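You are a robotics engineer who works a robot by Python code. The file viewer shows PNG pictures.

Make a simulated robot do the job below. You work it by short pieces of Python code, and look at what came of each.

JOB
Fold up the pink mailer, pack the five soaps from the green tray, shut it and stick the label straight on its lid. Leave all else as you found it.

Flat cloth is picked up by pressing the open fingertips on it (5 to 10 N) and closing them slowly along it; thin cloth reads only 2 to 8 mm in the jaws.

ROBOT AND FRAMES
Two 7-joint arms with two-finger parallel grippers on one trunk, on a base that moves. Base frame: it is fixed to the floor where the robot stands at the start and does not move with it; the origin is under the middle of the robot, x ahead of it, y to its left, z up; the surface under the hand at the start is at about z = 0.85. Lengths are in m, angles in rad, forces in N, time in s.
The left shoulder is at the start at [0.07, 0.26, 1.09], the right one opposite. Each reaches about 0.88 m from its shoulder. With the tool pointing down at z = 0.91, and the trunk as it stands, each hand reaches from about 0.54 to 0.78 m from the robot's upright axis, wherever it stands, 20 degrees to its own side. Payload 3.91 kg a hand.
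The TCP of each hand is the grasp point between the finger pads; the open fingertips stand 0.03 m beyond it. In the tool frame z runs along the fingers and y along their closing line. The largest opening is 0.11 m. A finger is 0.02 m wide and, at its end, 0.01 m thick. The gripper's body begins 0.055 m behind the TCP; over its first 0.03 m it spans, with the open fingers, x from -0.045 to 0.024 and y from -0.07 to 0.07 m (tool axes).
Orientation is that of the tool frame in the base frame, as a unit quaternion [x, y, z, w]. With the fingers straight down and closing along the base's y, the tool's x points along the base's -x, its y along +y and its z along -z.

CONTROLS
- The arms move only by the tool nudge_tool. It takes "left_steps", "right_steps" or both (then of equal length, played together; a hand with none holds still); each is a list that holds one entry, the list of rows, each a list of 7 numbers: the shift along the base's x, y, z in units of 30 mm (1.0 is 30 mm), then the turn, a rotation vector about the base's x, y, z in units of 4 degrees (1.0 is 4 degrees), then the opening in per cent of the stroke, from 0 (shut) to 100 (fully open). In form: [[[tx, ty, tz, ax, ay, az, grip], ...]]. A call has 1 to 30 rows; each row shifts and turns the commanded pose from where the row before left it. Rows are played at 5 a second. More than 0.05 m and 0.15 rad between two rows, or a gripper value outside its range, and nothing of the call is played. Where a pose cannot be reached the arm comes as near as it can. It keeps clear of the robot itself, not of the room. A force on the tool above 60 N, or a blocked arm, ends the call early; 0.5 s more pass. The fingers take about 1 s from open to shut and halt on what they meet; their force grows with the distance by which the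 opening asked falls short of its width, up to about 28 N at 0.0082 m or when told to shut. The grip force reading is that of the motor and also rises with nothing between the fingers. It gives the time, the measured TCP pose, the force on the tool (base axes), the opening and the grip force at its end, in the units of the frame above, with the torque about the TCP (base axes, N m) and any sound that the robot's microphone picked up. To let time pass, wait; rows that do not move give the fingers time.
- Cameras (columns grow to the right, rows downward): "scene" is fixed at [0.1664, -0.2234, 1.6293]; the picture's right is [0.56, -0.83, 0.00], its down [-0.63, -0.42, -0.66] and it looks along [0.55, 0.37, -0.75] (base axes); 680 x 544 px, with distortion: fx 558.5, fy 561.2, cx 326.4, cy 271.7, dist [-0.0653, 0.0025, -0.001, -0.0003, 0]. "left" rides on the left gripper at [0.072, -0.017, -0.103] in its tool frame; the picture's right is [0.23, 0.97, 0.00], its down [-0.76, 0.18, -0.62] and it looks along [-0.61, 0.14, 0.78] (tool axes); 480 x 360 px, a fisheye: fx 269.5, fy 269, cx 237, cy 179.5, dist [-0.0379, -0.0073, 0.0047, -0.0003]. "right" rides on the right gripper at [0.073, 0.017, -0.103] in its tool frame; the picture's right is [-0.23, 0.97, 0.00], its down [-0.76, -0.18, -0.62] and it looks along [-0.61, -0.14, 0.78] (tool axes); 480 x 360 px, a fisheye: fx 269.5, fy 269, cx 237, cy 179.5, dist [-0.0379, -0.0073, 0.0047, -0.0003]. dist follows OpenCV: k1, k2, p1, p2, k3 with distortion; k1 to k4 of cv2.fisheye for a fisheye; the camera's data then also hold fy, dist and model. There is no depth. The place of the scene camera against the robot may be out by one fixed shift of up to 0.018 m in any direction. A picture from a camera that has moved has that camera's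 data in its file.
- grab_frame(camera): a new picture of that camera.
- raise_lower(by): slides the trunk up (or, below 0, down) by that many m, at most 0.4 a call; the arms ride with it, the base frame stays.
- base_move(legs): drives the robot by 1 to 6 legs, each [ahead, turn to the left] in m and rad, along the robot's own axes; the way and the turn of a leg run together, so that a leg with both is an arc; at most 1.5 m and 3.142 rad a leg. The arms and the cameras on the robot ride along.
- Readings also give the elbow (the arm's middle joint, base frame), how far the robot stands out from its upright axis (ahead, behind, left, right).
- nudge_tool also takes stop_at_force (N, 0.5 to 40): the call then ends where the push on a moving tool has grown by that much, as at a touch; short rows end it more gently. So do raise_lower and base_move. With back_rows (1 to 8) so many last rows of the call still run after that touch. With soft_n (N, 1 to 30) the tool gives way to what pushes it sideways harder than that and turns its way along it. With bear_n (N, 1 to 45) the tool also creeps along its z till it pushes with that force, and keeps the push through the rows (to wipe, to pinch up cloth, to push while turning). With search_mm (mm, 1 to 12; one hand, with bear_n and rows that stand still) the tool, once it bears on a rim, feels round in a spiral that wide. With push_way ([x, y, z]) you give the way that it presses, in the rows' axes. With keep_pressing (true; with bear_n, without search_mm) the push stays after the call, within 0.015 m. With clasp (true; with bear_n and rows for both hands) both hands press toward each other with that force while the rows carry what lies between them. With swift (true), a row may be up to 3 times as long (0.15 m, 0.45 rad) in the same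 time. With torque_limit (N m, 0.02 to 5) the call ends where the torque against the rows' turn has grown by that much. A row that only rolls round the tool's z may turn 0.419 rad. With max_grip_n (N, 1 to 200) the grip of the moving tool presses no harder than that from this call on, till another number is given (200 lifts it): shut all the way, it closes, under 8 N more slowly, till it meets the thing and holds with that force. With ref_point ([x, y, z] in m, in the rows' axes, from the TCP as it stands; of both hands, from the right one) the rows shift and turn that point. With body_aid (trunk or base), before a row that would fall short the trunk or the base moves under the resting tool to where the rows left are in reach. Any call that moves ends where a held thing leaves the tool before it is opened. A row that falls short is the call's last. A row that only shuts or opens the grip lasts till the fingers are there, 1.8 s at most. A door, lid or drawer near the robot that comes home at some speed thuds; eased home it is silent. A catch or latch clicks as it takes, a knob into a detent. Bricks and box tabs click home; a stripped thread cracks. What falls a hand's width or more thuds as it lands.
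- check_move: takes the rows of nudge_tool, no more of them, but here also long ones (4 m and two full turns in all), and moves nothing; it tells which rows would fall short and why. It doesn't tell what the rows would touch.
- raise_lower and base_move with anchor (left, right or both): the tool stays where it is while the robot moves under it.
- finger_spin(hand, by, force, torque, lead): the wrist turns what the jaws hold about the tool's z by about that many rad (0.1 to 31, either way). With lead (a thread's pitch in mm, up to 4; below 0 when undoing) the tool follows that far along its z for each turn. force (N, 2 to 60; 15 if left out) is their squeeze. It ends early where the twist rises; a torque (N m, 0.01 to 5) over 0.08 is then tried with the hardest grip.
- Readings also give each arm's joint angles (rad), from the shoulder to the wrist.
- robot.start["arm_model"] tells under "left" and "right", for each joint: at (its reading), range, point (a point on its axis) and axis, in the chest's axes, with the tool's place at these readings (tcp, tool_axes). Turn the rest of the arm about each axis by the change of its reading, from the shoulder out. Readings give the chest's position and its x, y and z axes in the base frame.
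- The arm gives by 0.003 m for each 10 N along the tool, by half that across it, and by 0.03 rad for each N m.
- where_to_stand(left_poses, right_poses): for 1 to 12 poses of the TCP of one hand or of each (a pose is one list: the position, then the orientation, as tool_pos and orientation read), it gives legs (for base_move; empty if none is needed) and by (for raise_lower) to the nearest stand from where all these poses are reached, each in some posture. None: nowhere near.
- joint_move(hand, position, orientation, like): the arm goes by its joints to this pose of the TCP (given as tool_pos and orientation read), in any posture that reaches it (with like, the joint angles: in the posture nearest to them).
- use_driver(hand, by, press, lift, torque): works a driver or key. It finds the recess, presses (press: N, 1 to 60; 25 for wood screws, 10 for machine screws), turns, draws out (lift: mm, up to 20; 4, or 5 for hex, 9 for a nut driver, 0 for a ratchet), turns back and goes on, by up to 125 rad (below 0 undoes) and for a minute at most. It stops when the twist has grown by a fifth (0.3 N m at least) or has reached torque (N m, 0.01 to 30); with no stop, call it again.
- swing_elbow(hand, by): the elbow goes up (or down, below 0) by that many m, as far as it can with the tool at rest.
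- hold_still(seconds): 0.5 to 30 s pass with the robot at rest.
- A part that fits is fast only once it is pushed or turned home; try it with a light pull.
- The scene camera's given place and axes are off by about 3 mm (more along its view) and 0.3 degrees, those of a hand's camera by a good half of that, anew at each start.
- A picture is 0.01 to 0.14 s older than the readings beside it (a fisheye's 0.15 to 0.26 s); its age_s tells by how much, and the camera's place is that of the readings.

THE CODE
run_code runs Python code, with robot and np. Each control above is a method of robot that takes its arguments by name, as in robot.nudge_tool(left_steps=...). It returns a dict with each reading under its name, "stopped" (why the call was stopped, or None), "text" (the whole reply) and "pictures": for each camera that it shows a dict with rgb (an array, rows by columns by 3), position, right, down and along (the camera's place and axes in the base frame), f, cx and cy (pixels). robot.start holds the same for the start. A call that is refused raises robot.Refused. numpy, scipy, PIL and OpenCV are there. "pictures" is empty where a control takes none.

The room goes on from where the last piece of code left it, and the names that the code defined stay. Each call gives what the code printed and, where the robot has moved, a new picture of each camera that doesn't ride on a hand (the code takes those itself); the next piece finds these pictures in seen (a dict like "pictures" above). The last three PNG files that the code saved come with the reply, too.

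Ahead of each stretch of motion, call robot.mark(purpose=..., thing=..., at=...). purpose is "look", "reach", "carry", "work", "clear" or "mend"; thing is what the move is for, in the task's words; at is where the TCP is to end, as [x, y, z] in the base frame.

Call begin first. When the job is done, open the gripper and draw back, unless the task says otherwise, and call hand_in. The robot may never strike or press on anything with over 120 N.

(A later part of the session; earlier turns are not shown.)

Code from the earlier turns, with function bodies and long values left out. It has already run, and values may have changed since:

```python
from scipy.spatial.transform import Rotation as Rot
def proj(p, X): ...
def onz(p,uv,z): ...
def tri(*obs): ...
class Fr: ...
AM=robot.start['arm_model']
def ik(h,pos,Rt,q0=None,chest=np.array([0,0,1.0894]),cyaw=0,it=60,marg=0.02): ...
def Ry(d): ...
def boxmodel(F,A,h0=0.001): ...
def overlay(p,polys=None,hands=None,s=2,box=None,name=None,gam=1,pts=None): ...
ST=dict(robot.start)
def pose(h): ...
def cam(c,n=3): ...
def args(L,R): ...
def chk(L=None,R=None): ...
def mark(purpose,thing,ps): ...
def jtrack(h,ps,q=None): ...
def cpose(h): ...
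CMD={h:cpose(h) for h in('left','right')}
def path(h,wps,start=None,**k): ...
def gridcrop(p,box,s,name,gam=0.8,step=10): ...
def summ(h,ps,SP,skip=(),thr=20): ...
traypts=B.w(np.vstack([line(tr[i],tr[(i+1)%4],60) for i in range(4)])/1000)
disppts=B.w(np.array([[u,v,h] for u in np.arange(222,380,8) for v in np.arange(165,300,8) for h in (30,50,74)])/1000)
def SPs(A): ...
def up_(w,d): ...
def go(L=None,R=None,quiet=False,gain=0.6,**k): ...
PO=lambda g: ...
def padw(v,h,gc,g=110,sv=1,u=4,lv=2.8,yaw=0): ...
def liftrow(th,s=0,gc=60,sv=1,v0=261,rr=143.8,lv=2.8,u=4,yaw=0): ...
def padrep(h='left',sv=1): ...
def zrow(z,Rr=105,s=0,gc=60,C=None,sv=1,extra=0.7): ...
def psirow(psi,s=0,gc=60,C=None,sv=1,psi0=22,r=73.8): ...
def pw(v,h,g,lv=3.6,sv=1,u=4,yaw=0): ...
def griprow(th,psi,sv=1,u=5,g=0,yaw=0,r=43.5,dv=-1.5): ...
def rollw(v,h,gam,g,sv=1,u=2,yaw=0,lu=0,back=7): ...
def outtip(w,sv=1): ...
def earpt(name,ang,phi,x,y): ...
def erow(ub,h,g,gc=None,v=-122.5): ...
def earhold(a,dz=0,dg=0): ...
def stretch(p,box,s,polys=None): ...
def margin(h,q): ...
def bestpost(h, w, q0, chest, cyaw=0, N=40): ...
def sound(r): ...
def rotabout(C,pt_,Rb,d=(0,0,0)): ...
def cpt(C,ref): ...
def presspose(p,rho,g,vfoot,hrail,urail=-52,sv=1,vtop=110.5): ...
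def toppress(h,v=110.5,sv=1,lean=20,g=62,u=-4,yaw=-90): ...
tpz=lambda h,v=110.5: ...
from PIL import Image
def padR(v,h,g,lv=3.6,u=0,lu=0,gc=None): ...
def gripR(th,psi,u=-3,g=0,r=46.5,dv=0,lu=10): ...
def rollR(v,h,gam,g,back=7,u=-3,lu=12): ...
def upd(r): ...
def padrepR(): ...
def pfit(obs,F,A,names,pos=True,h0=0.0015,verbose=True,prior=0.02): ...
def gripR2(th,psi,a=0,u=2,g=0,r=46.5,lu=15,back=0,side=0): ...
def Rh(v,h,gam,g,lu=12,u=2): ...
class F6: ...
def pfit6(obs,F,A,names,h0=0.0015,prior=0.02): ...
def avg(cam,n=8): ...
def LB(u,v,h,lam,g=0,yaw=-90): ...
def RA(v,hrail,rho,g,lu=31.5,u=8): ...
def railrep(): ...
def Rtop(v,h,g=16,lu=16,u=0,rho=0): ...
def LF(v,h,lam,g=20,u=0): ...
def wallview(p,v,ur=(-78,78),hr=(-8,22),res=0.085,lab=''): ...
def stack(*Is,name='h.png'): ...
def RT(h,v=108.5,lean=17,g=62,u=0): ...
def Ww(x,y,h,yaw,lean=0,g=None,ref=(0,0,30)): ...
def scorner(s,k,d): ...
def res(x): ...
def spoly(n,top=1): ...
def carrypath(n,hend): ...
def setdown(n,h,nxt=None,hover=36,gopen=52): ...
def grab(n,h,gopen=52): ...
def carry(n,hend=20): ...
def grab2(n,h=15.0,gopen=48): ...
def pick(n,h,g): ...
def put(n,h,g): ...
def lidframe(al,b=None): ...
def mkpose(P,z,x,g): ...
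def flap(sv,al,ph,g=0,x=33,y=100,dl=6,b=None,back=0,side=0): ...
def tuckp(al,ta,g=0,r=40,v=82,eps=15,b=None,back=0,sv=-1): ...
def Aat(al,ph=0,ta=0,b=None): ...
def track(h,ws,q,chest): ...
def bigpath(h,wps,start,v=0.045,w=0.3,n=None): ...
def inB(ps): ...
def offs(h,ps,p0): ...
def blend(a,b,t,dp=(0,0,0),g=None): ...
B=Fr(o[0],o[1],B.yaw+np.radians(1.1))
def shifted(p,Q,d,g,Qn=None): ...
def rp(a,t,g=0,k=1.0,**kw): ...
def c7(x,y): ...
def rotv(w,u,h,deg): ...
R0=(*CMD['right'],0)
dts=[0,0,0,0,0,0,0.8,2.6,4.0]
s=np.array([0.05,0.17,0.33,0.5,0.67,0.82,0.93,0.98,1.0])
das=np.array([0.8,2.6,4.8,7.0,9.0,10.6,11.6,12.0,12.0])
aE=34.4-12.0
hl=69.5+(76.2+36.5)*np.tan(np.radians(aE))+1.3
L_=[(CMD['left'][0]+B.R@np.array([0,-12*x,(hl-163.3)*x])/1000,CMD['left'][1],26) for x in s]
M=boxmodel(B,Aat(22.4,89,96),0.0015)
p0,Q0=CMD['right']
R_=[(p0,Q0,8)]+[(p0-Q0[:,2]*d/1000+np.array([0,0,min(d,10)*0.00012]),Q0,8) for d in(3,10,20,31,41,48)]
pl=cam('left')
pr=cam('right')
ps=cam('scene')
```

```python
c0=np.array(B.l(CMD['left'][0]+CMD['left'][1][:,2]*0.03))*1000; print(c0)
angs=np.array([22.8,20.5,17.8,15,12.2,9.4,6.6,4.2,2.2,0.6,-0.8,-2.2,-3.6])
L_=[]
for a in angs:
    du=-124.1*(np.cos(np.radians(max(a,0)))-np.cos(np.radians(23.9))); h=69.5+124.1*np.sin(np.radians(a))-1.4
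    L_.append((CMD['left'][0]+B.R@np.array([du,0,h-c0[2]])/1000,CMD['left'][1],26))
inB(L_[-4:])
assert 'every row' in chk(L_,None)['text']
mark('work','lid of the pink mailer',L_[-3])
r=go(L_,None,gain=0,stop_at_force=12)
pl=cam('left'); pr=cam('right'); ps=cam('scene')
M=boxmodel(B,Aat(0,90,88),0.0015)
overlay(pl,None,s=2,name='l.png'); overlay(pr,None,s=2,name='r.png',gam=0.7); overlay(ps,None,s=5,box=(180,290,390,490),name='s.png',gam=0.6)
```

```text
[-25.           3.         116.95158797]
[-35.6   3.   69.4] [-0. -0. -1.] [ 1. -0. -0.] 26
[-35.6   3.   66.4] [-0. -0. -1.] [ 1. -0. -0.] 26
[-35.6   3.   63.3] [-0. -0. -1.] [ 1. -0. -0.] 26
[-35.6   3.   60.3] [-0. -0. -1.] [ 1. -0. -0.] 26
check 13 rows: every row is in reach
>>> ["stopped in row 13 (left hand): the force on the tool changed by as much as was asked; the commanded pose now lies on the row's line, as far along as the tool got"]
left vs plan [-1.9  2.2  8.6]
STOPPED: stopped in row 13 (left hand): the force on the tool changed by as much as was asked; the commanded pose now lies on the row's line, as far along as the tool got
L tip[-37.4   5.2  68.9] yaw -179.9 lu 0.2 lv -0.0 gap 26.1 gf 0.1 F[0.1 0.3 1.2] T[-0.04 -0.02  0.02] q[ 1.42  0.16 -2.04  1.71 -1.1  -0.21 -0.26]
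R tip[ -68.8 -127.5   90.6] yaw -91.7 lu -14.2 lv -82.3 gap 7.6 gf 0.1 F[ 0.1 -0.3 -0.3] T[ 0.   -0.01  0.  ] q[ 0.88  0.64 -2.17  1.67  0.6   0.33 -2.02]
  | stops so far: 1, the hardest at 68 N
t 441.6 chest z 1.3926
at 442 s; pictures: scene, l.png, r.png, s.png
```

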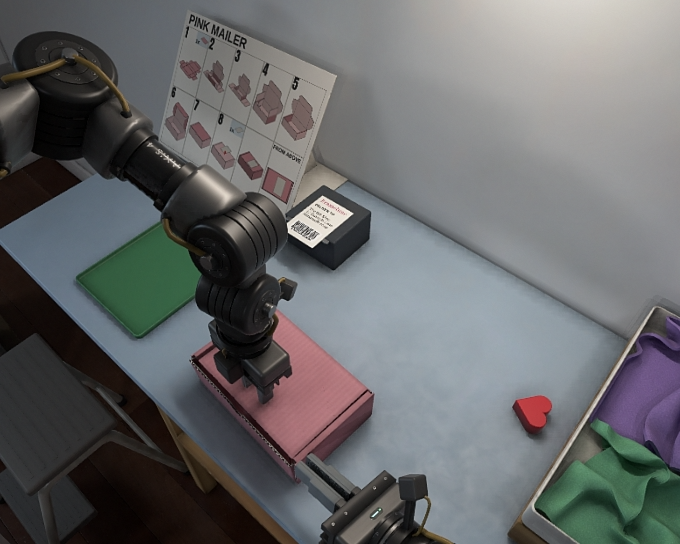

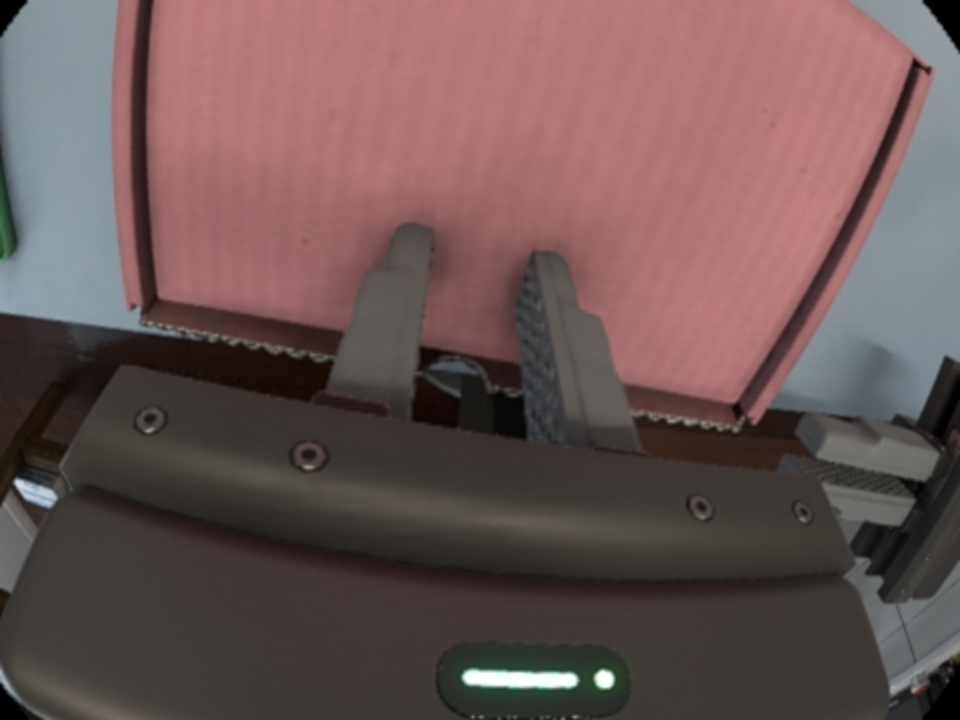

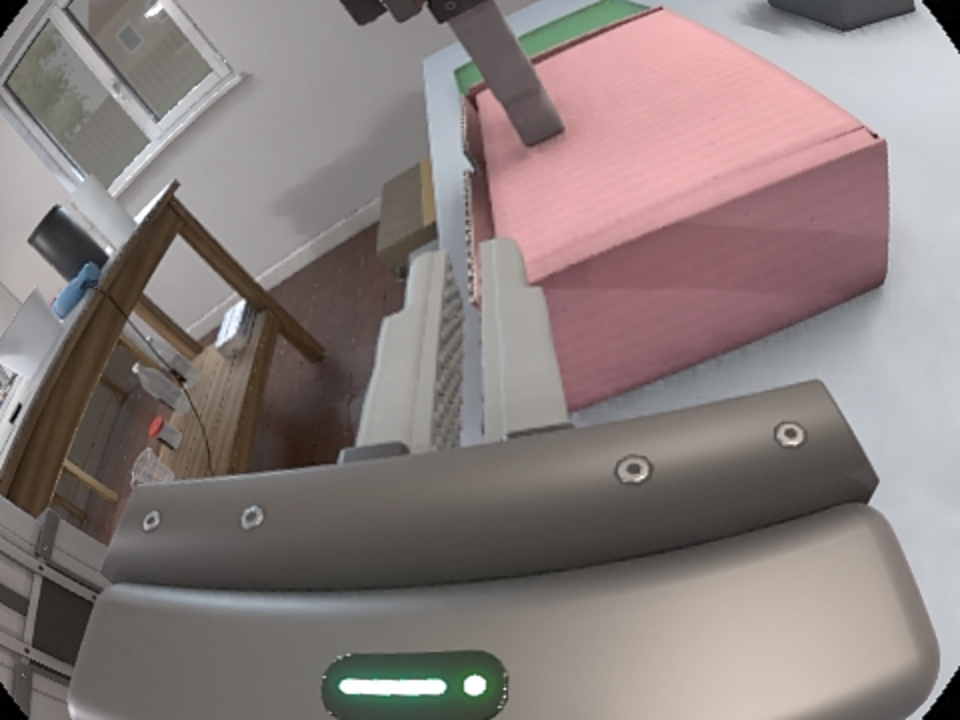

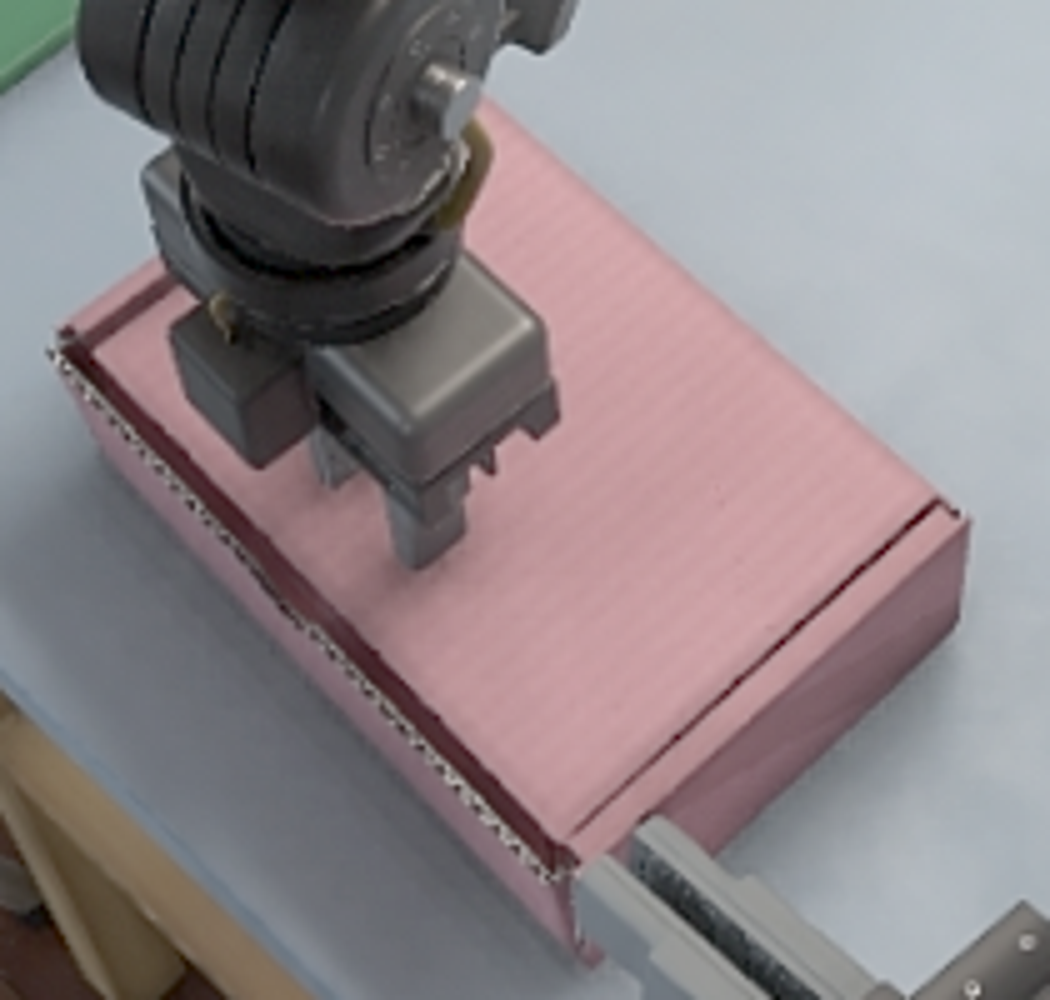

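```python
ps=cam('scene',5)
gridcrop(ps,(270,175,380,280),9,'g1.png',0.8,step=10)
print(np.array(traypts).min(0),np.array(traypts).max(0),np.array(disppts).min(0),np.array(disppts).max(0))
print(B.o,np.degrees(B.yaw)); print({k:ST[k] for k in ST if 'stand' in k or 'chest' in k})
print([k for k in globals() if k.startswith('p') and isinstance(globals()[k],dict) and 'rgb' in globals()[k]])
```

```text
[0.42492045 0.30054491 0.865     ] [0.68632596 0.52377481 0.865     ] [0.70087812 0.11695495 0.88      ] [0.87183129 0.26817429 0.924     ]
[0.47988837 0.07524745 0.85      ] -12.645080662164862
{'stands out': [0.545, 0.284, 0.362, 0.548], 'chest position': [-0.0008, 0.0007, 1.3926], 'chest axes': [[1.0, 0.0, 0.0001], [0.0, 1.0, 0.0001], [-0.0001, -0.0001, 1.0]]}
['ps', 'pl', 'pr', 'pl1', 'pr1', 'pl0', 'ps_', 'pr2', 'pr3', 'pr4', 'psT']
at 442 s; pictures: g1.png
```

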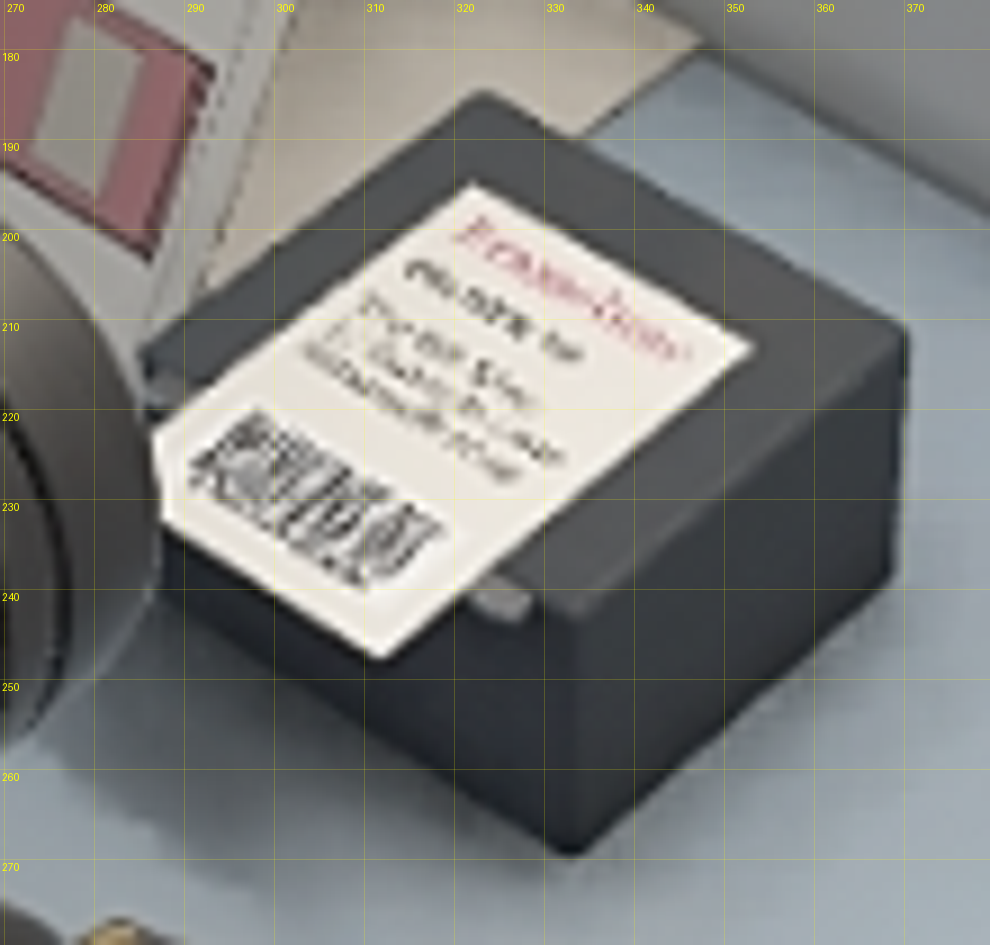

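```python
uvL=np.array([(280.9,227.9),(312,248),(353.7,213),(322,194.5)])
for hh in(0.066,0.072):
    C=onz(ps,uvL,0.85+hh); print(C.round(4).tolist(),[round(np.linalg.norm(C[i]-C[(i+1)%4])*1000,1) for i in range(4)],np.degrees(np.arctan2(*(C[2]+C[3]-C[0]-C[1])[[1,0]])).round(1))
print('bar',onz(ps,(322.5,241.5),0.85+0.07).round(4),'disp bottom',onz(ps,(333,270),0.85).round(4),'top',[onz(ps,(333.7,242),0.85+x).round(4) for x in(0.06,0.066,0.072)])
nc=(C[0]+C[1])/2; LB=Fr(nc[0],nc[1],np.arctan2(*(C[2]+C[3]-C[0]-C[1])[[1,0]]))
def lab(F,a0,b0,h,pitch,psi,camside,g,depth=12,boff=0,back=0):
    """pinch on the near end of a label whose near edge middle is (a0,b0,h) in F, far end pitched down"""
    t=np.radians(pitch); a=np.array([np.cos(t),0,-np.sin(t)]); b=np.array([0,1.,0]); c=np.cross(a,b); s=np.radians(psi)
    z=np.cos(s)*a-np.sin(s)*b; x=camside*(np.sin(s)*a+np.cos(s)*b)
    P=np.array([a0,b0,h])+depth*a+boff*b-back*z; R=F.R@np.c_[x,np.cross(z,x),z]
    return (F.w(P/1000.)-R[:,2]*0.03,R,g)
chest=np.array(ST['chest position']); qL=np.array(ST['left_joint angles'])
def anypost(h,w,ch=chest,N=25):
    rng=np.random.default_rng(1); lo,hi=np.array(AM[h]['range']).T; out=[]
    for k in range(N):
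        q,e=ik(h,w[0],w[1],qL+rng.normal(0,0.7,7) if h=='left' else rng.uniform(lo,hi),chest=ch,marg=0.0)
        if e<5e-4: out.append((round(margin(h,q).min(),2),q.round(2).tolist()))
    return max(out) if out else None
for cs in(1,-1):
  for psi in(0,25,45):
    print(cs,psi,'pick',anypost('left',lab(LB,0,0,72,15,psi,cs,0)),'place',anypost('left',lab(B,-54,0,86,8,psi,cs,0)))
```

```text
[[0.7268, 0.2582, 0.916], [0.7171, 0.1824, 0.916], [0.8342, 0.169, 0.916], [0.8442, 0.2474, 0.916]] [np.float64(76.4), np.float64(117.9), np.float64(79.0), np.float64(117.9)] -5.9
[[0.7221, 0.2542, 0.922], [0.7125, 0.1791, 0.922], [0.8286, 0.1657, 0.922], [0.8385, 0.2435, 0.922]] [np.float64(75.8), np.float64(116.9), np.float64(78.4), np.float64(116.9)] -5.9
bar [0.7374 0.1738 0.92  ] disp bottom [0.7436 0.1548 0.85  ] top [array([0.7556, 0.1619, 0.91  ]), array([0.7507, 0.1587, 0.916 ]), array([0.7458, 0.1556, 0.922 ])]
1 0 pick (np.float64(0.83), [0.76, 0.43, -1.6, 1.08, 0.63, -0.46, -0.37]) place (np.float64(0.48), [-0.02, 0.35, -1.22, 1.77, 0.99, -0.15, -1.4])
1 25 pick (np.float64(0.9), [0.72, 0.5, -1.33, 0.93, 0.28, 0.22, -0.4]) place (np.float64(0.72), [0.18, 0.64, -1.34, 1.79, 0.62, -0.03, -1.04])
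1 45 pick None place (np.float64(0.84), [0.52, 0.74, -1.68, 1.67, 0.54, 0.23, -0.75])
-1 0 pick (np.float64(0.07), [1.13, 0.32, -2.49, 1.07, 0.68, -0.83, -2.79]) place (np.float64(0.0), [-0.47, -0.4, 0.1, 1.81, -0.43, -0.01, 1.17])
-1 25 pick (np.float64(0.45), [0.52, 0.05, 0.46, 0.75, -0.87, -0.18, 1.31]) place (np.float64(0.71), [0.04, 0.59, -1.09, 1.8, 0.43, 0.0, 2.02])
-1 45 pick None place (np.float64(0.82), [0.07, 0.63, -0.84, 1.69, -0.13, 0.28, 2.09])
at 442 s; pictures: none, as the robot has not moved
```

```python
A=Aat(-0.5,90,88); SP=SPs(A)
PSI=20; PIT=14
s0=(*cpose('left'),26); CMD['left']=cpose('left')
wH=lab(LB,0,0,72,PIT,PSI,1,28,back=42)
def at(w,u,v,h,g): return (B.w(np.array([u,v,h])/1000.)-w[1][:,2]*0.03,w[1],g)
inB([wH])
w1=at(blend(s0,wH,0.02),-36,10,95,26); w2=at(blend(s0,wH,0.25),-10,75,135,26); w3=at(blend(s0,wH,0.62),55,155,135,27); w4=at(blend(s0,wH,0.92),135,200,100,28)
L_=path('left',[w1,w2,w3,w4,wH],start=s0,v=0.03,w=0.135)
print(len(L_),summ('left',L_[2:],SP,thr=30)); c=chk(L_,None)
q,e=jtrack('left',L_); print(q,e,margin('left',q).round(2))
wP=lab(LB,0,0,72,PIT,PSI,1,20); print(summ('left',[wP],SP,thr=40))
wD=lab(B,-54,0,86,8,PSI,1,0); print(summ('left',[wD],SP,thr=40))
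for x in track('left',[wH,wP,lab(LB,0,0,130,PIT,PSI,1,0),lab(B,-54,0,120,8,PSI,1,0),wD],q,chest): print(x)
tt=path('left',[wP,lab(LB,-10,0,130,PIT,PSI,1,0),lab(B,-54,0,120,8,PSI,1,0),wD,lab(B,-54,0,88,8,PSI,1,6,back=40)],start=wH,v=0.048,ease=False)
big=L_[3::4]+[L_[-1]]+tt
print(len(big)); print(robot.check_move(**args(big,None))['text'])
```

```text
[172.6 201.1  78.6] [ 0.95 -0.23 -0.23] [ 0.22  0.97 -0.08] 28
17 {'soap': (23.8, 'body', 14), 'tray': (29.8, 'body', 14), 'disp': (24.8, 'tip', 14)}
check 17 rows: every row is in reach
[ 0.75  0.63 -1.59  1.17  0.52 -0.03 -0.3 ] 0.0001 [1.9  1.03 0.98 1.14 0.95 1.98 2.7 ]
{'tray': (25.5, 'body2', 0), 'soap': (17.3, 'body2', 0), 'disp': (0.2, 'tip', 0)}
{'f': (3.9, 'fin', 0), 'lid': (4.7, 'fin', 0), 'tuck': (4.7, 'fin', 0)}
(np.float64(0.97), [0.7, 0.6, -1.5, 1.2, 0.5, -0.0, -0.3])
(np.float64(0.9), [0.8, 0.5, -1.5, 1.0, 0.5, 0.1, -0.3])
(np.float64(1.02), [0.8, 0.6, -1.5, 1.2, 0.4, -0.1, -0.3])
(np.float64(0.57), [0.3, 0.6, -1.6, 1.9, 0.9, -0.2, -1.1])
(np.float64(0.65), [0.2, 0.6, -1.5, 1.8, 0.8, -0.1, -1.1])
20
every row is in reach
at 442 s; pictures: scene
```

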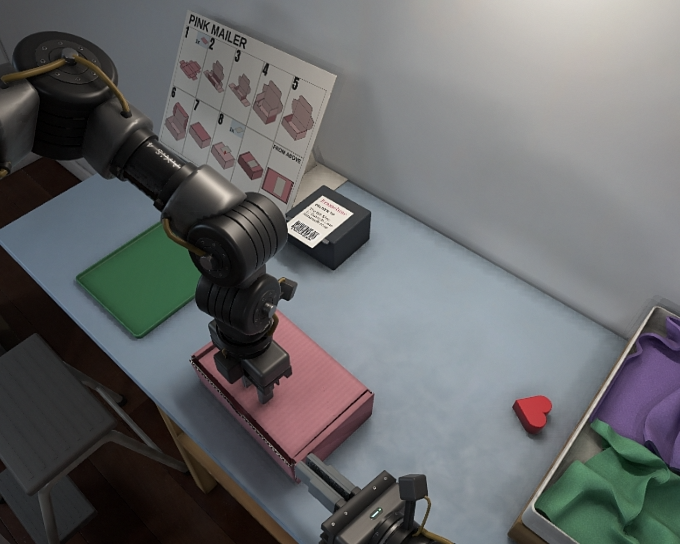

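```python
print('card base',onz(ps,np.array([(158,143),(283,218)]),0.85).round(3))
pr_b=cam('right')
L_=path('left',[at(blend(s0,wH,0.06),-33,18,104,26)],start=s0,n=4)
assert 'every row' in chk(L_,None)['text']
mark('clear','lid of the pink mailer',L_)
r=go(L_,None,gain=0)
pl=cam('left'); pr=cam('right'); ps=cam('scene')
overlay(pl,None,s=2,name='l.png'); stack_=Image.new('RGB',(1200,560)); 
stack_.paste(overlay(pr_b,None,s=2.5,box=(215,0,455,220),gam=0.8),(0,0)); stack_.paste(overlay(pr,None,s=2.5,box=(215,0,455,220),gam=0.8),(600,0)); stack_.save('r.png')
overlay(ps,None,s=5,box=(180,290,390,490),name='s.png',gam=0.6)
```

```text
card base [[0.844 0.712 0.85 ]
 [0.804 0.316 0.85 ]]
check 4 rows: every row is in reach
left vs plan [ 0.9 -0.8 -2.2]
L tip[-32.3  17.2 101.8] yaw -175.5 lu 2.9 lv 3.9 gap 26.2 gf 0.1 F[ 0.2  0.  -0.2] T[-0.02 -0.01 -0.01] q[ 1.47  0.27 -1.98  1.83 -1.09 -0.23 -0.2 ]
R tip[ -68.5 -127.5   90.5] yaw -91.7 lu -14.2 lv -82.3 gap 7.6 gf 0.0 F[-0.4  0.2 -0.1] T[-0.    0.01  0.  ] q[ 0.88  0.64 -2.17  1.67  0.6   0.33 -2.02]
  | stops so far: 1, the hardest at 68 N
t 442.8 chest z 1.3927
at 443 s; pictures: scene, l.png, r.png, s.png
```

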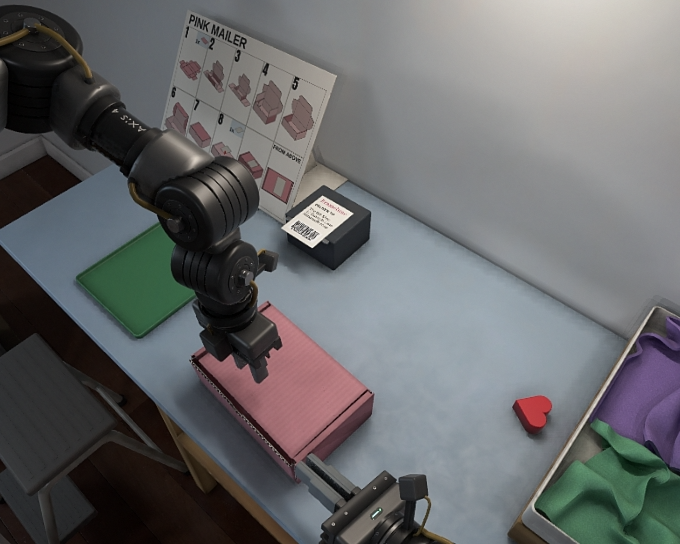

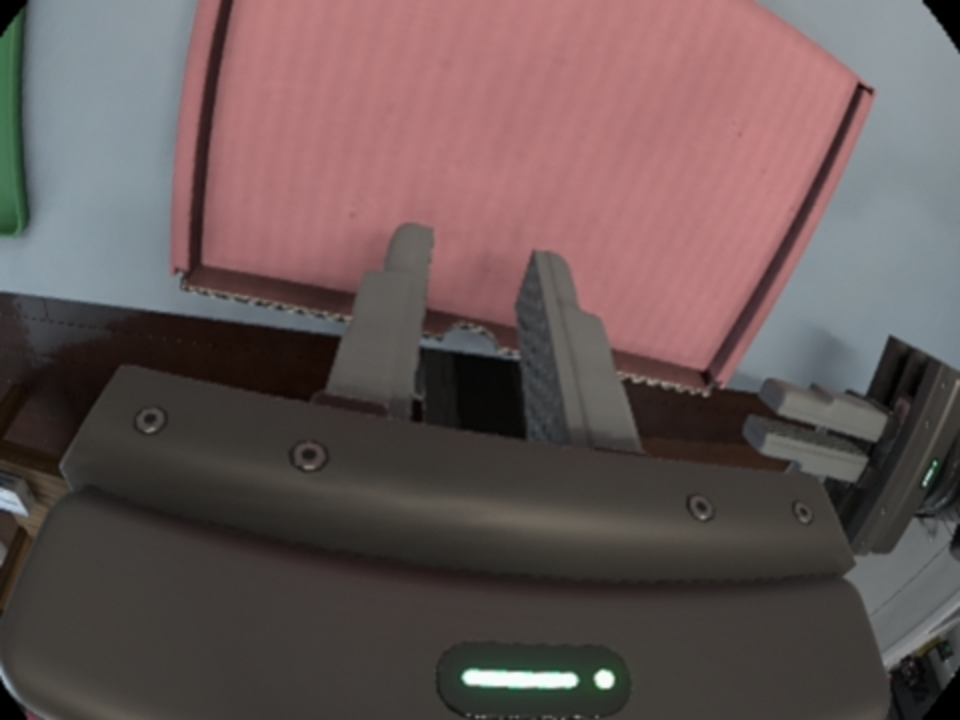

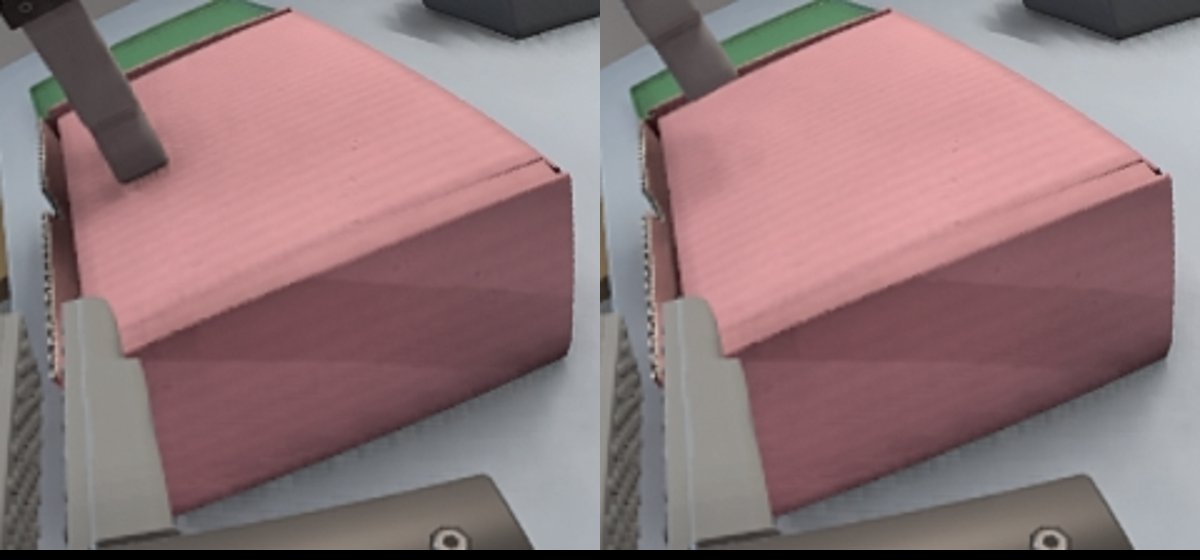

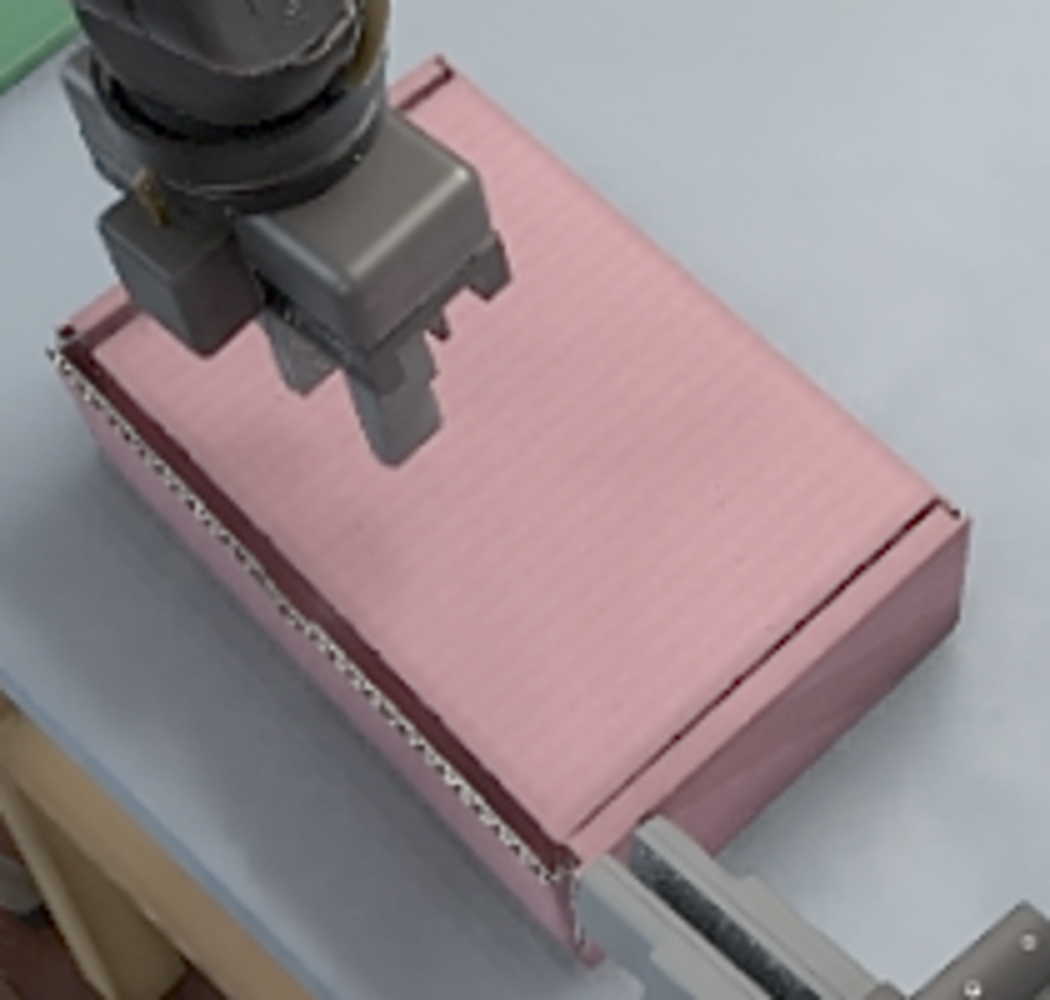

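```python
SP.pop('soap',None)
s1=(*CMD['left'],26)
w2=at(blend(s0,wH,0.3),-2,85,132,26)
L_=path('left',[w2,w3,w4,wH],start=s1,v=0.03,w=0.135)
print(len(L_),summ('left',L_,SP,thr=30))
assert 'every row' in chk(L_,None)['text']
mark('reach','label',L_)
r=go(L_,None,gain=1.0)
pl=cam('left',5); ps=cam('scene',5)
def labpoly(F,h,a0=0,b0=0,L=116,Wd=76): return np.array([F.w(np.array(x)/1000.) for x in[(a0,b0+Wd/2,h),(a0,b0-Wd/2,h),(a0+L,b0-Wd/2,h),(a0+L,b0+Wd/2,h)]])
overlay(pl,{'l':labpoly(LB,72)},s=2,name='l.png'); gridcrop(pl,(150,30,330,170),6,'g.png',0.8)
overlay(ps,{'l':labpoly(LB,72)},hands=[('left',*pose('left'),0.028)],s=5,box=(180,170,390,350),name='s.png',gam=0.8)
```

```text
16 {'tray': (29.8, 'body', 15), 'disp': (24.8, 'tip', 15)}
check 16 rows: every row is in reach
left vs plan [-1.3 -1.3 -1.7]
L tip[171.2 199.5  77. ] yaw -88.5 lu 76.4 lv 14.0 gap 27.3 gf 0.0 F[-0.6  0.4  1.2] T[-0.01 -0.02 -0.02] q[ 0.74  0.63 -1.58  1.17  0.51 -0.01 -0.31]
R tip[ -68.6 -127.3   90.5] yaw -91.7 lu -14.2 lv -82.3 gap 7.6 gf 0.0 F[-0.2  0.3 -0.3] T[-0.01  0.01  0.  ] q[ 0.88  0.64 -2.17  1.67  0.6   0.33 -2.02]
  | stops so far: 1, the hardest at 68 N
t 447.1 chest z 1.3919
at 447 s; pictures: scene, l.png, g.png, s.png
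```

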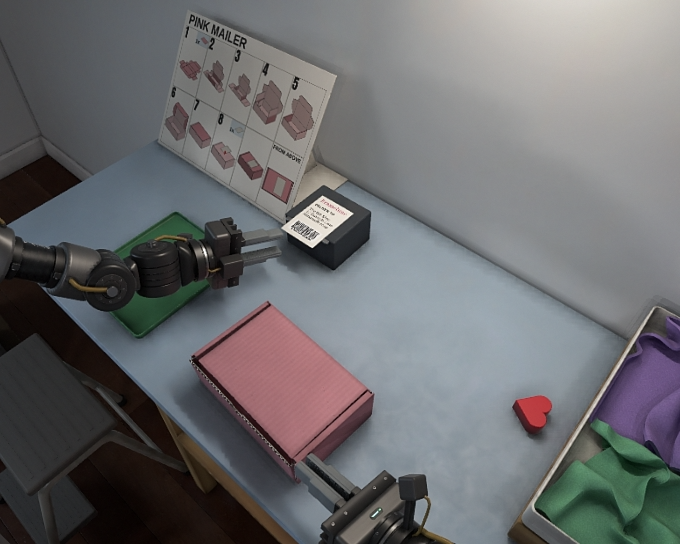

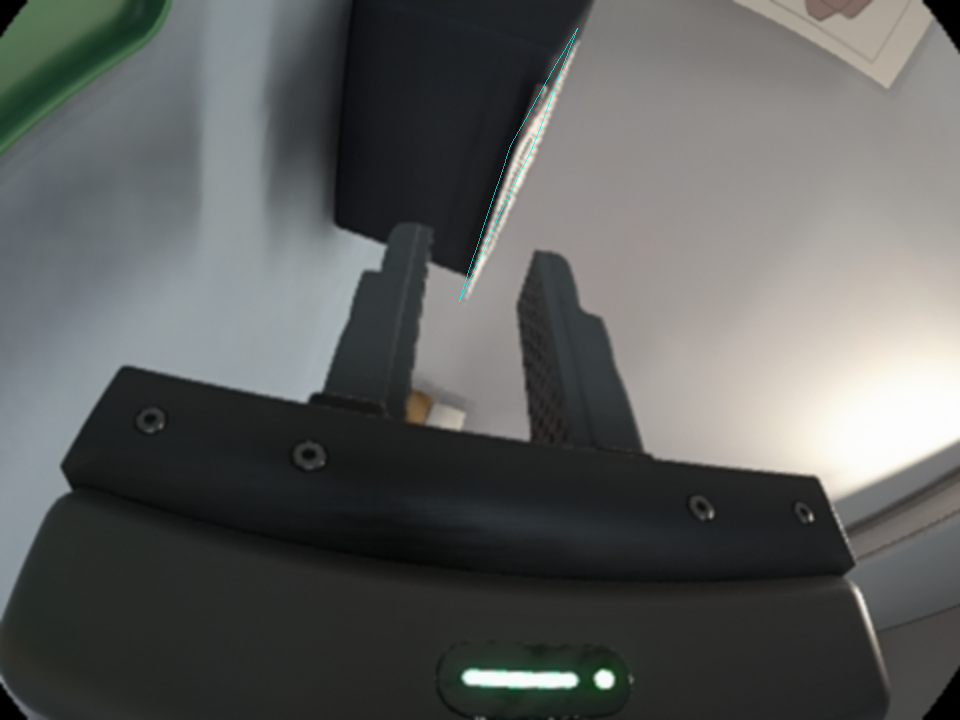

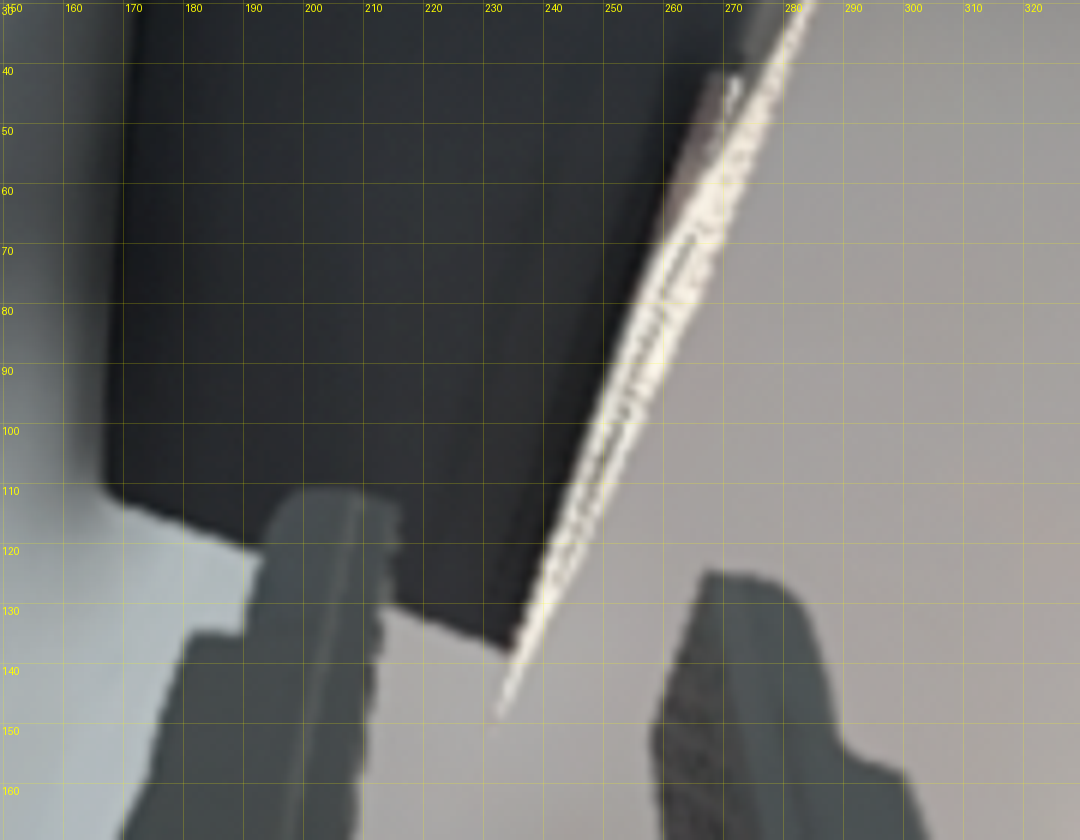

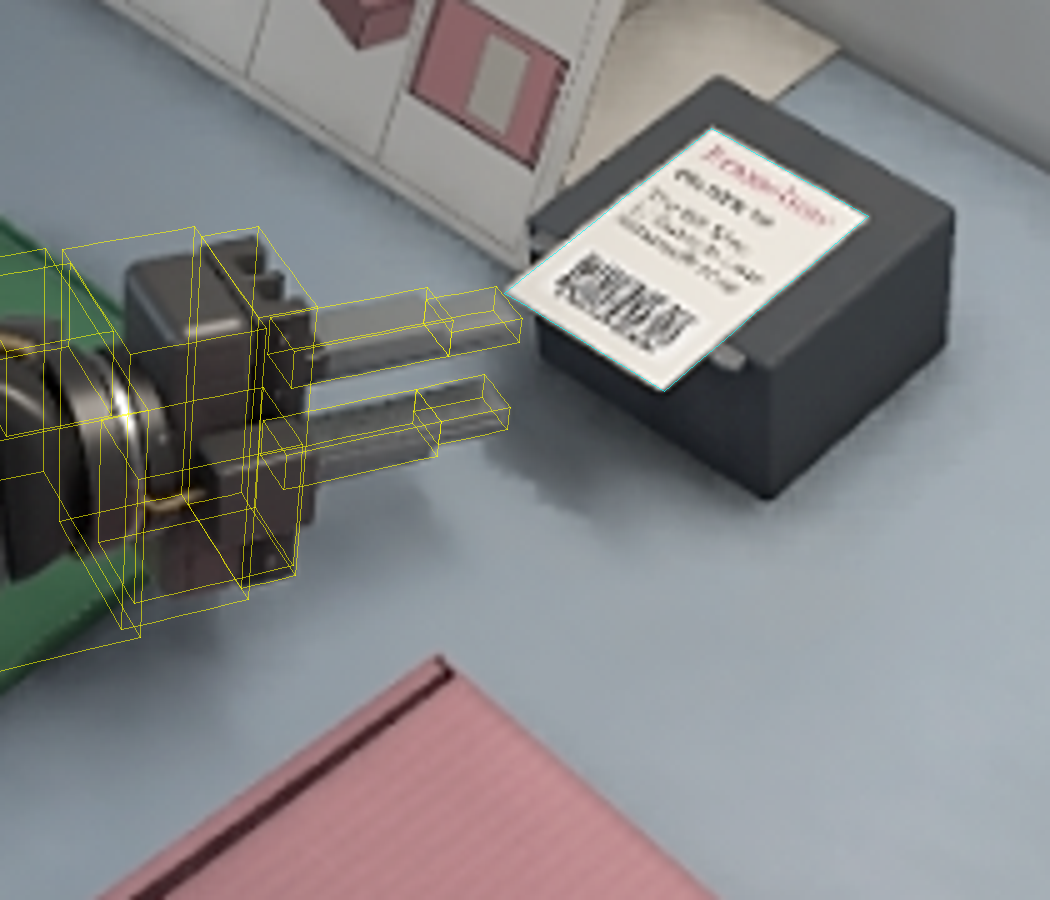

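```python
gridcrop(pl,(255,0,315,60),10,'g.png',0.8)
for a,b in[((259,71),(280.7,228.0)),((232.5,149.5),(312.3,248.2)),((289,19.5),(322,194.5))]:
    X=tri((pl,a),(ps,b)); X=X[0] if isinstance(X,tuple) else X
    print((np.array(LB.l(X))*1000).round(1),proj(pl,X).round(1),proj(ps,X).round(1))
# bar and front face
print('bar left end',(np.array(LB.l(tri((pl,(270,42)),(ps,(286.5,218)))[0] if isinstance(tri((pl,(270,42)),(ps,(286.5,218))),tuple) else tri((pl,(270,42)),(ps,(286.5,218)))))*1000).round(1))
print('bar right',[(np.array(LB.l(onz(ps,uv,0.85+0.0705)))*1000).round(1) for uv in[(322,241.5),(326.5,243.5),(328.5,241)]])
print('front face bottom',(np.array(LB.l(onz(ps,(333,269.5),0.85)))*1000).round(1),(np.array(LB.l(onz(pl,(166.5,112),0.85)))*1000).round(1))
```

```text
[ 0.8 38.5 73. ] [257.1  71.7] [280.6 227.4]
[  0.1 -37.8  73.1] [230.5 150.4] [312.3 247.2]
[113.1  34.5  75.8] [290.6  18.9] [322.3 195.3]
bar left end [26.  47.1 72.4]
bar right [array([ 23.5, -40.2,  70.5]), array([ 24.8, -49.5,  70.5]), array([ 31.8, -48.3,  70.5])]
front face bottom [ 33.5 -58.    0. ] [ 33.6 -61.8   0. ]
at 447 s; pictures: g.png
```

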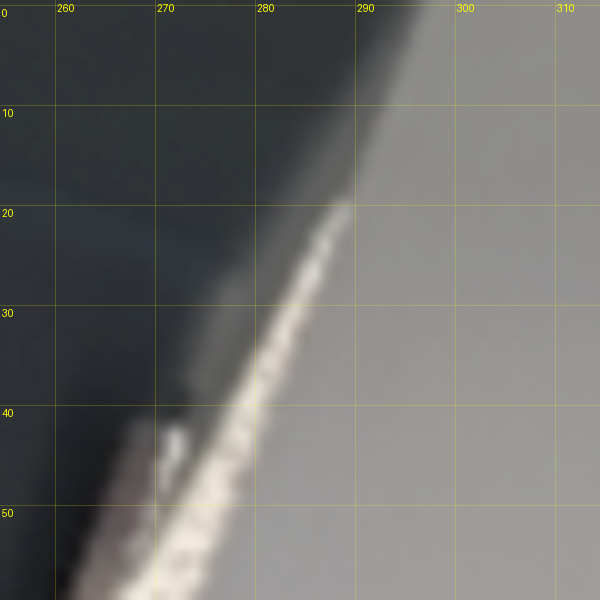

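```python
e=np.array([-1.3,-1.3,-1.7]); eW=B.R@e/1000
def comp(w,eW=eW): return (w[0]-eW,w[1],w[2])
wP=lab(LB,0.5,0.3,77,PIT,PSI,1,18,depth=14)
L_=path('left',[comp(lab(LB,0.5,0.3,75.5,PIT,PSI,1,24,depth=14,back=18)),comp(wP)],n=7)
L_.append((L_[-1][0],L_[-1][1],0))
assert 'every row' in chk(L_,None)['text']
mark('reach','label',L_)
r=go(L_,None,gain=0)
pl=cam('left',5); ps=cam('scene',5)
print('tip in label frame',(np.array(LB.l(pose('left')[0]+pose('left')[1][:,2]*0.03))*1000).round(1))
overlay(pl,None,s=2,name='l.png',gam=0.8)
overlay(ps,{'l':labpoly(LB,73,0.5,0.3)},s=6,box=(230,170,390,300),name='s.png',gam=0.8)
```

```text
check 8 rows: every row is in reach
left vs plan [ 2.  -1.8  3.4]
L tip[217.5 191.8  80.4] yaw -88.2 lu 77.2 lv 13.2 gap 0.3 gf 26.9 F[-1.2  1.1  7.6] T[ 0.05 -0.34 -0.05] q[ 0.78  0.51 -1.54  0.97  0.46  0.05 -0.28]
R tip[ -69.7 -127.8   91.5] yaw -91.7 lu -14.2 lv -82.3 gap 7.6 gf 0.1 F[-0.2  0.4  0.9] T[-0.03 -0.01  0.02] q[ 0.88  0.64 -2.17  1.67  0.6   0.33 -2.02]
  | stops so far: 1, the hardest at 68 N
t 449.3 chest z 1.3938
tip in label frame [16.9 -0.1 80.4]
at 449 s; pictures: scene, l.png, s.png
```

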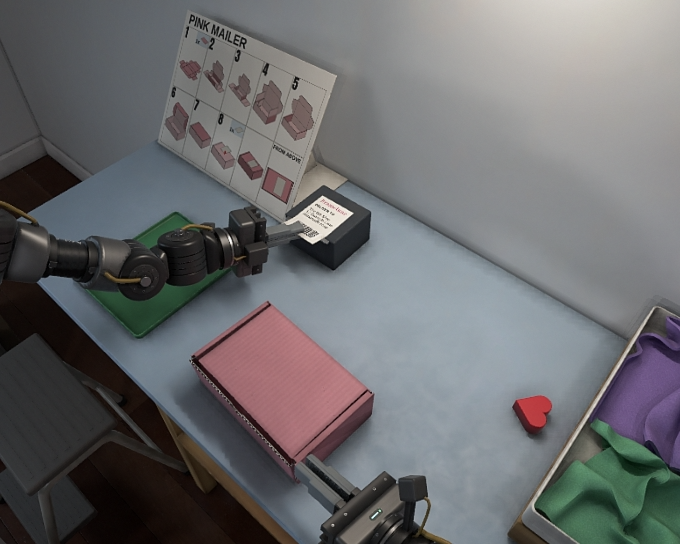

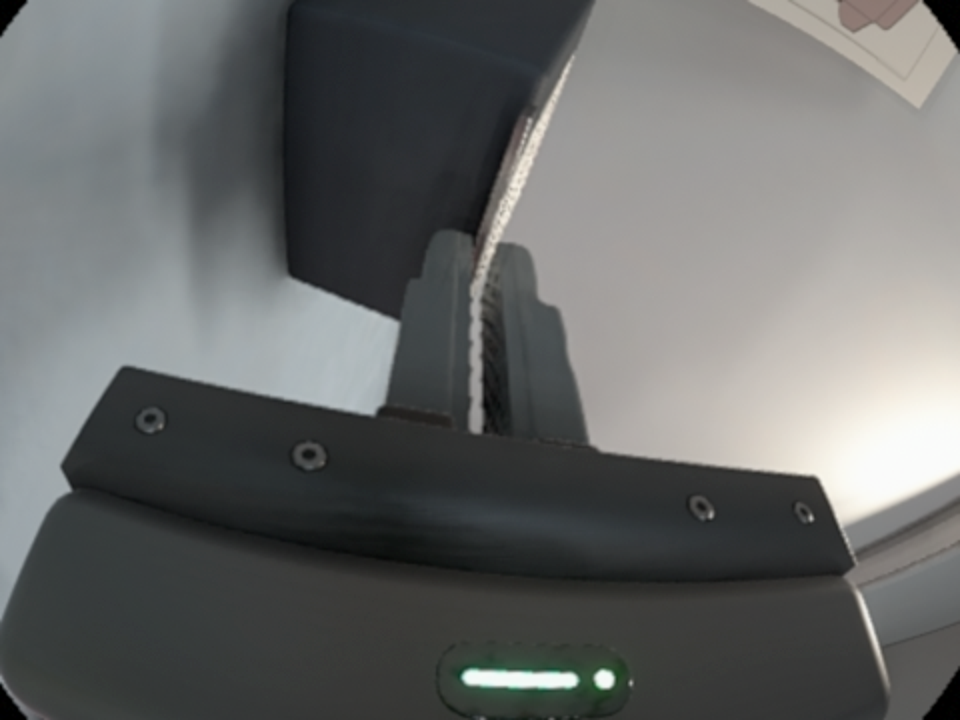

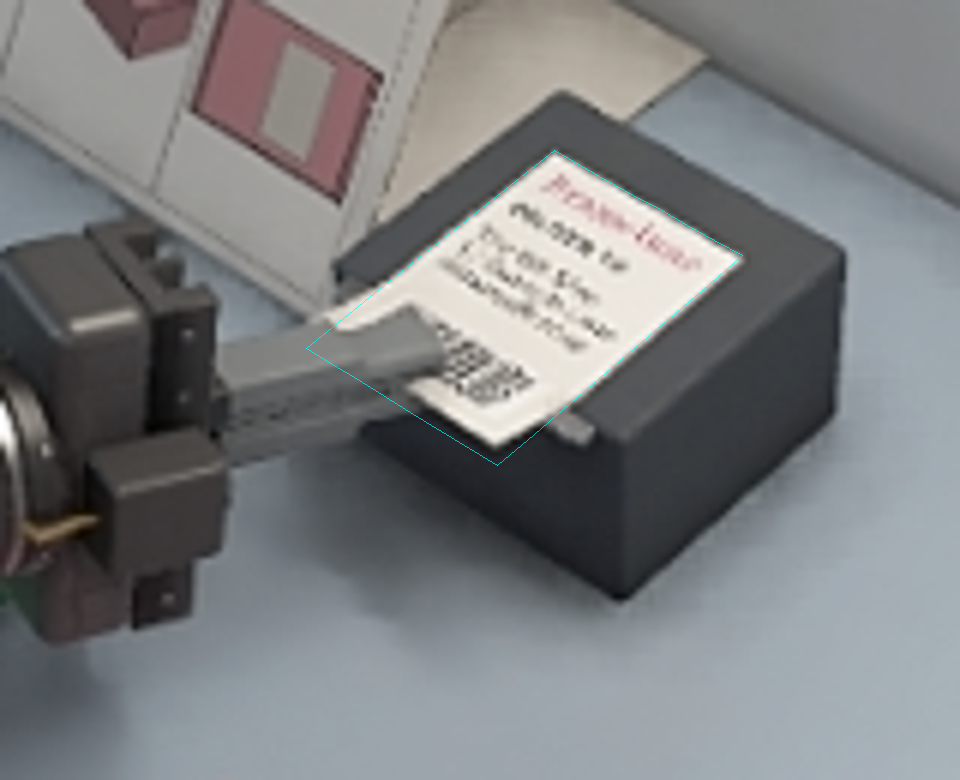

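```python
L_=path('left',[comp(lab(LB,3,0.3,102,PIT,PSI,1,0,depth=14)),comp(lab(LB,5,0.3,122,PIT,PSI,1,0,depth=14))],n=8)
assert 'every row' in chk(L_,None)['text']
mark('work','label',L_)
r=go(L_,None,gain=0,stop_at_force=16)
pl=cam('left',5); ps=cam('scene',5)
print('tip in label frame',(np.array(LB.l(pose('left')[0]+pose('left')[1][:,2]*0.03))*1000).round(1)); print(r['text'][:300])
overlay(pl,None,s=2,name='l.png',gam=0.8)
overlay(ps,{'l':labpoly(LB,73,0.5,0.3)},s=6,box=(230,150,390,300),name='s.png',gam=0.8)
```

```text
check 8 rows: every row is in reach
left vs plan [ 1.5 -0.2 -0.6]
L tip[222.  193.7 119.8] yaw -88.0 lu 76.6 lv 13.1 gap 0.4 gf 27.6 F[-0.2  0.6 -0.6] T[-0.01  0.02 -0.01] q[ 0.86  0.59 -1.57  1.16  0.42 -0.07 -0.26]
R tip[ -68.6 -127.8   91.2] yaw -90.5 lu -15.4 lv -82.2 gap 7.6 gf 0.1 F[ 0.6  0.7 -0.1] T[-0.02 -0.02 -0.02] q[ 0.88  0.64 -2.17  1.67  0.6   0.33 -2.02]
  | stops so far: 1, the hardest at 68 N
t 451.7 chest z 1.3915
tip in label frame [ 21.5   1.2 119.8]
t: 451.7
left_tool_pos: [0.7126, 0.2285, 0.9765]
left_orientation: [0.645, 0.443, 0.306, 0.542]
left_wrist_force: [-0.1, 0.6, -0.6]
left_wrist_torque: [-0.01, 0.02, -0.01]
left_finger_gap: 0.0004
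left_gripper_force: 27.6
left_joint angles: [0.855, 0.592, -1.571, 1.159, 0.415, -0.073, -0.265]
left_el
at 452 s; pictures: scene, l.png, s.png
```

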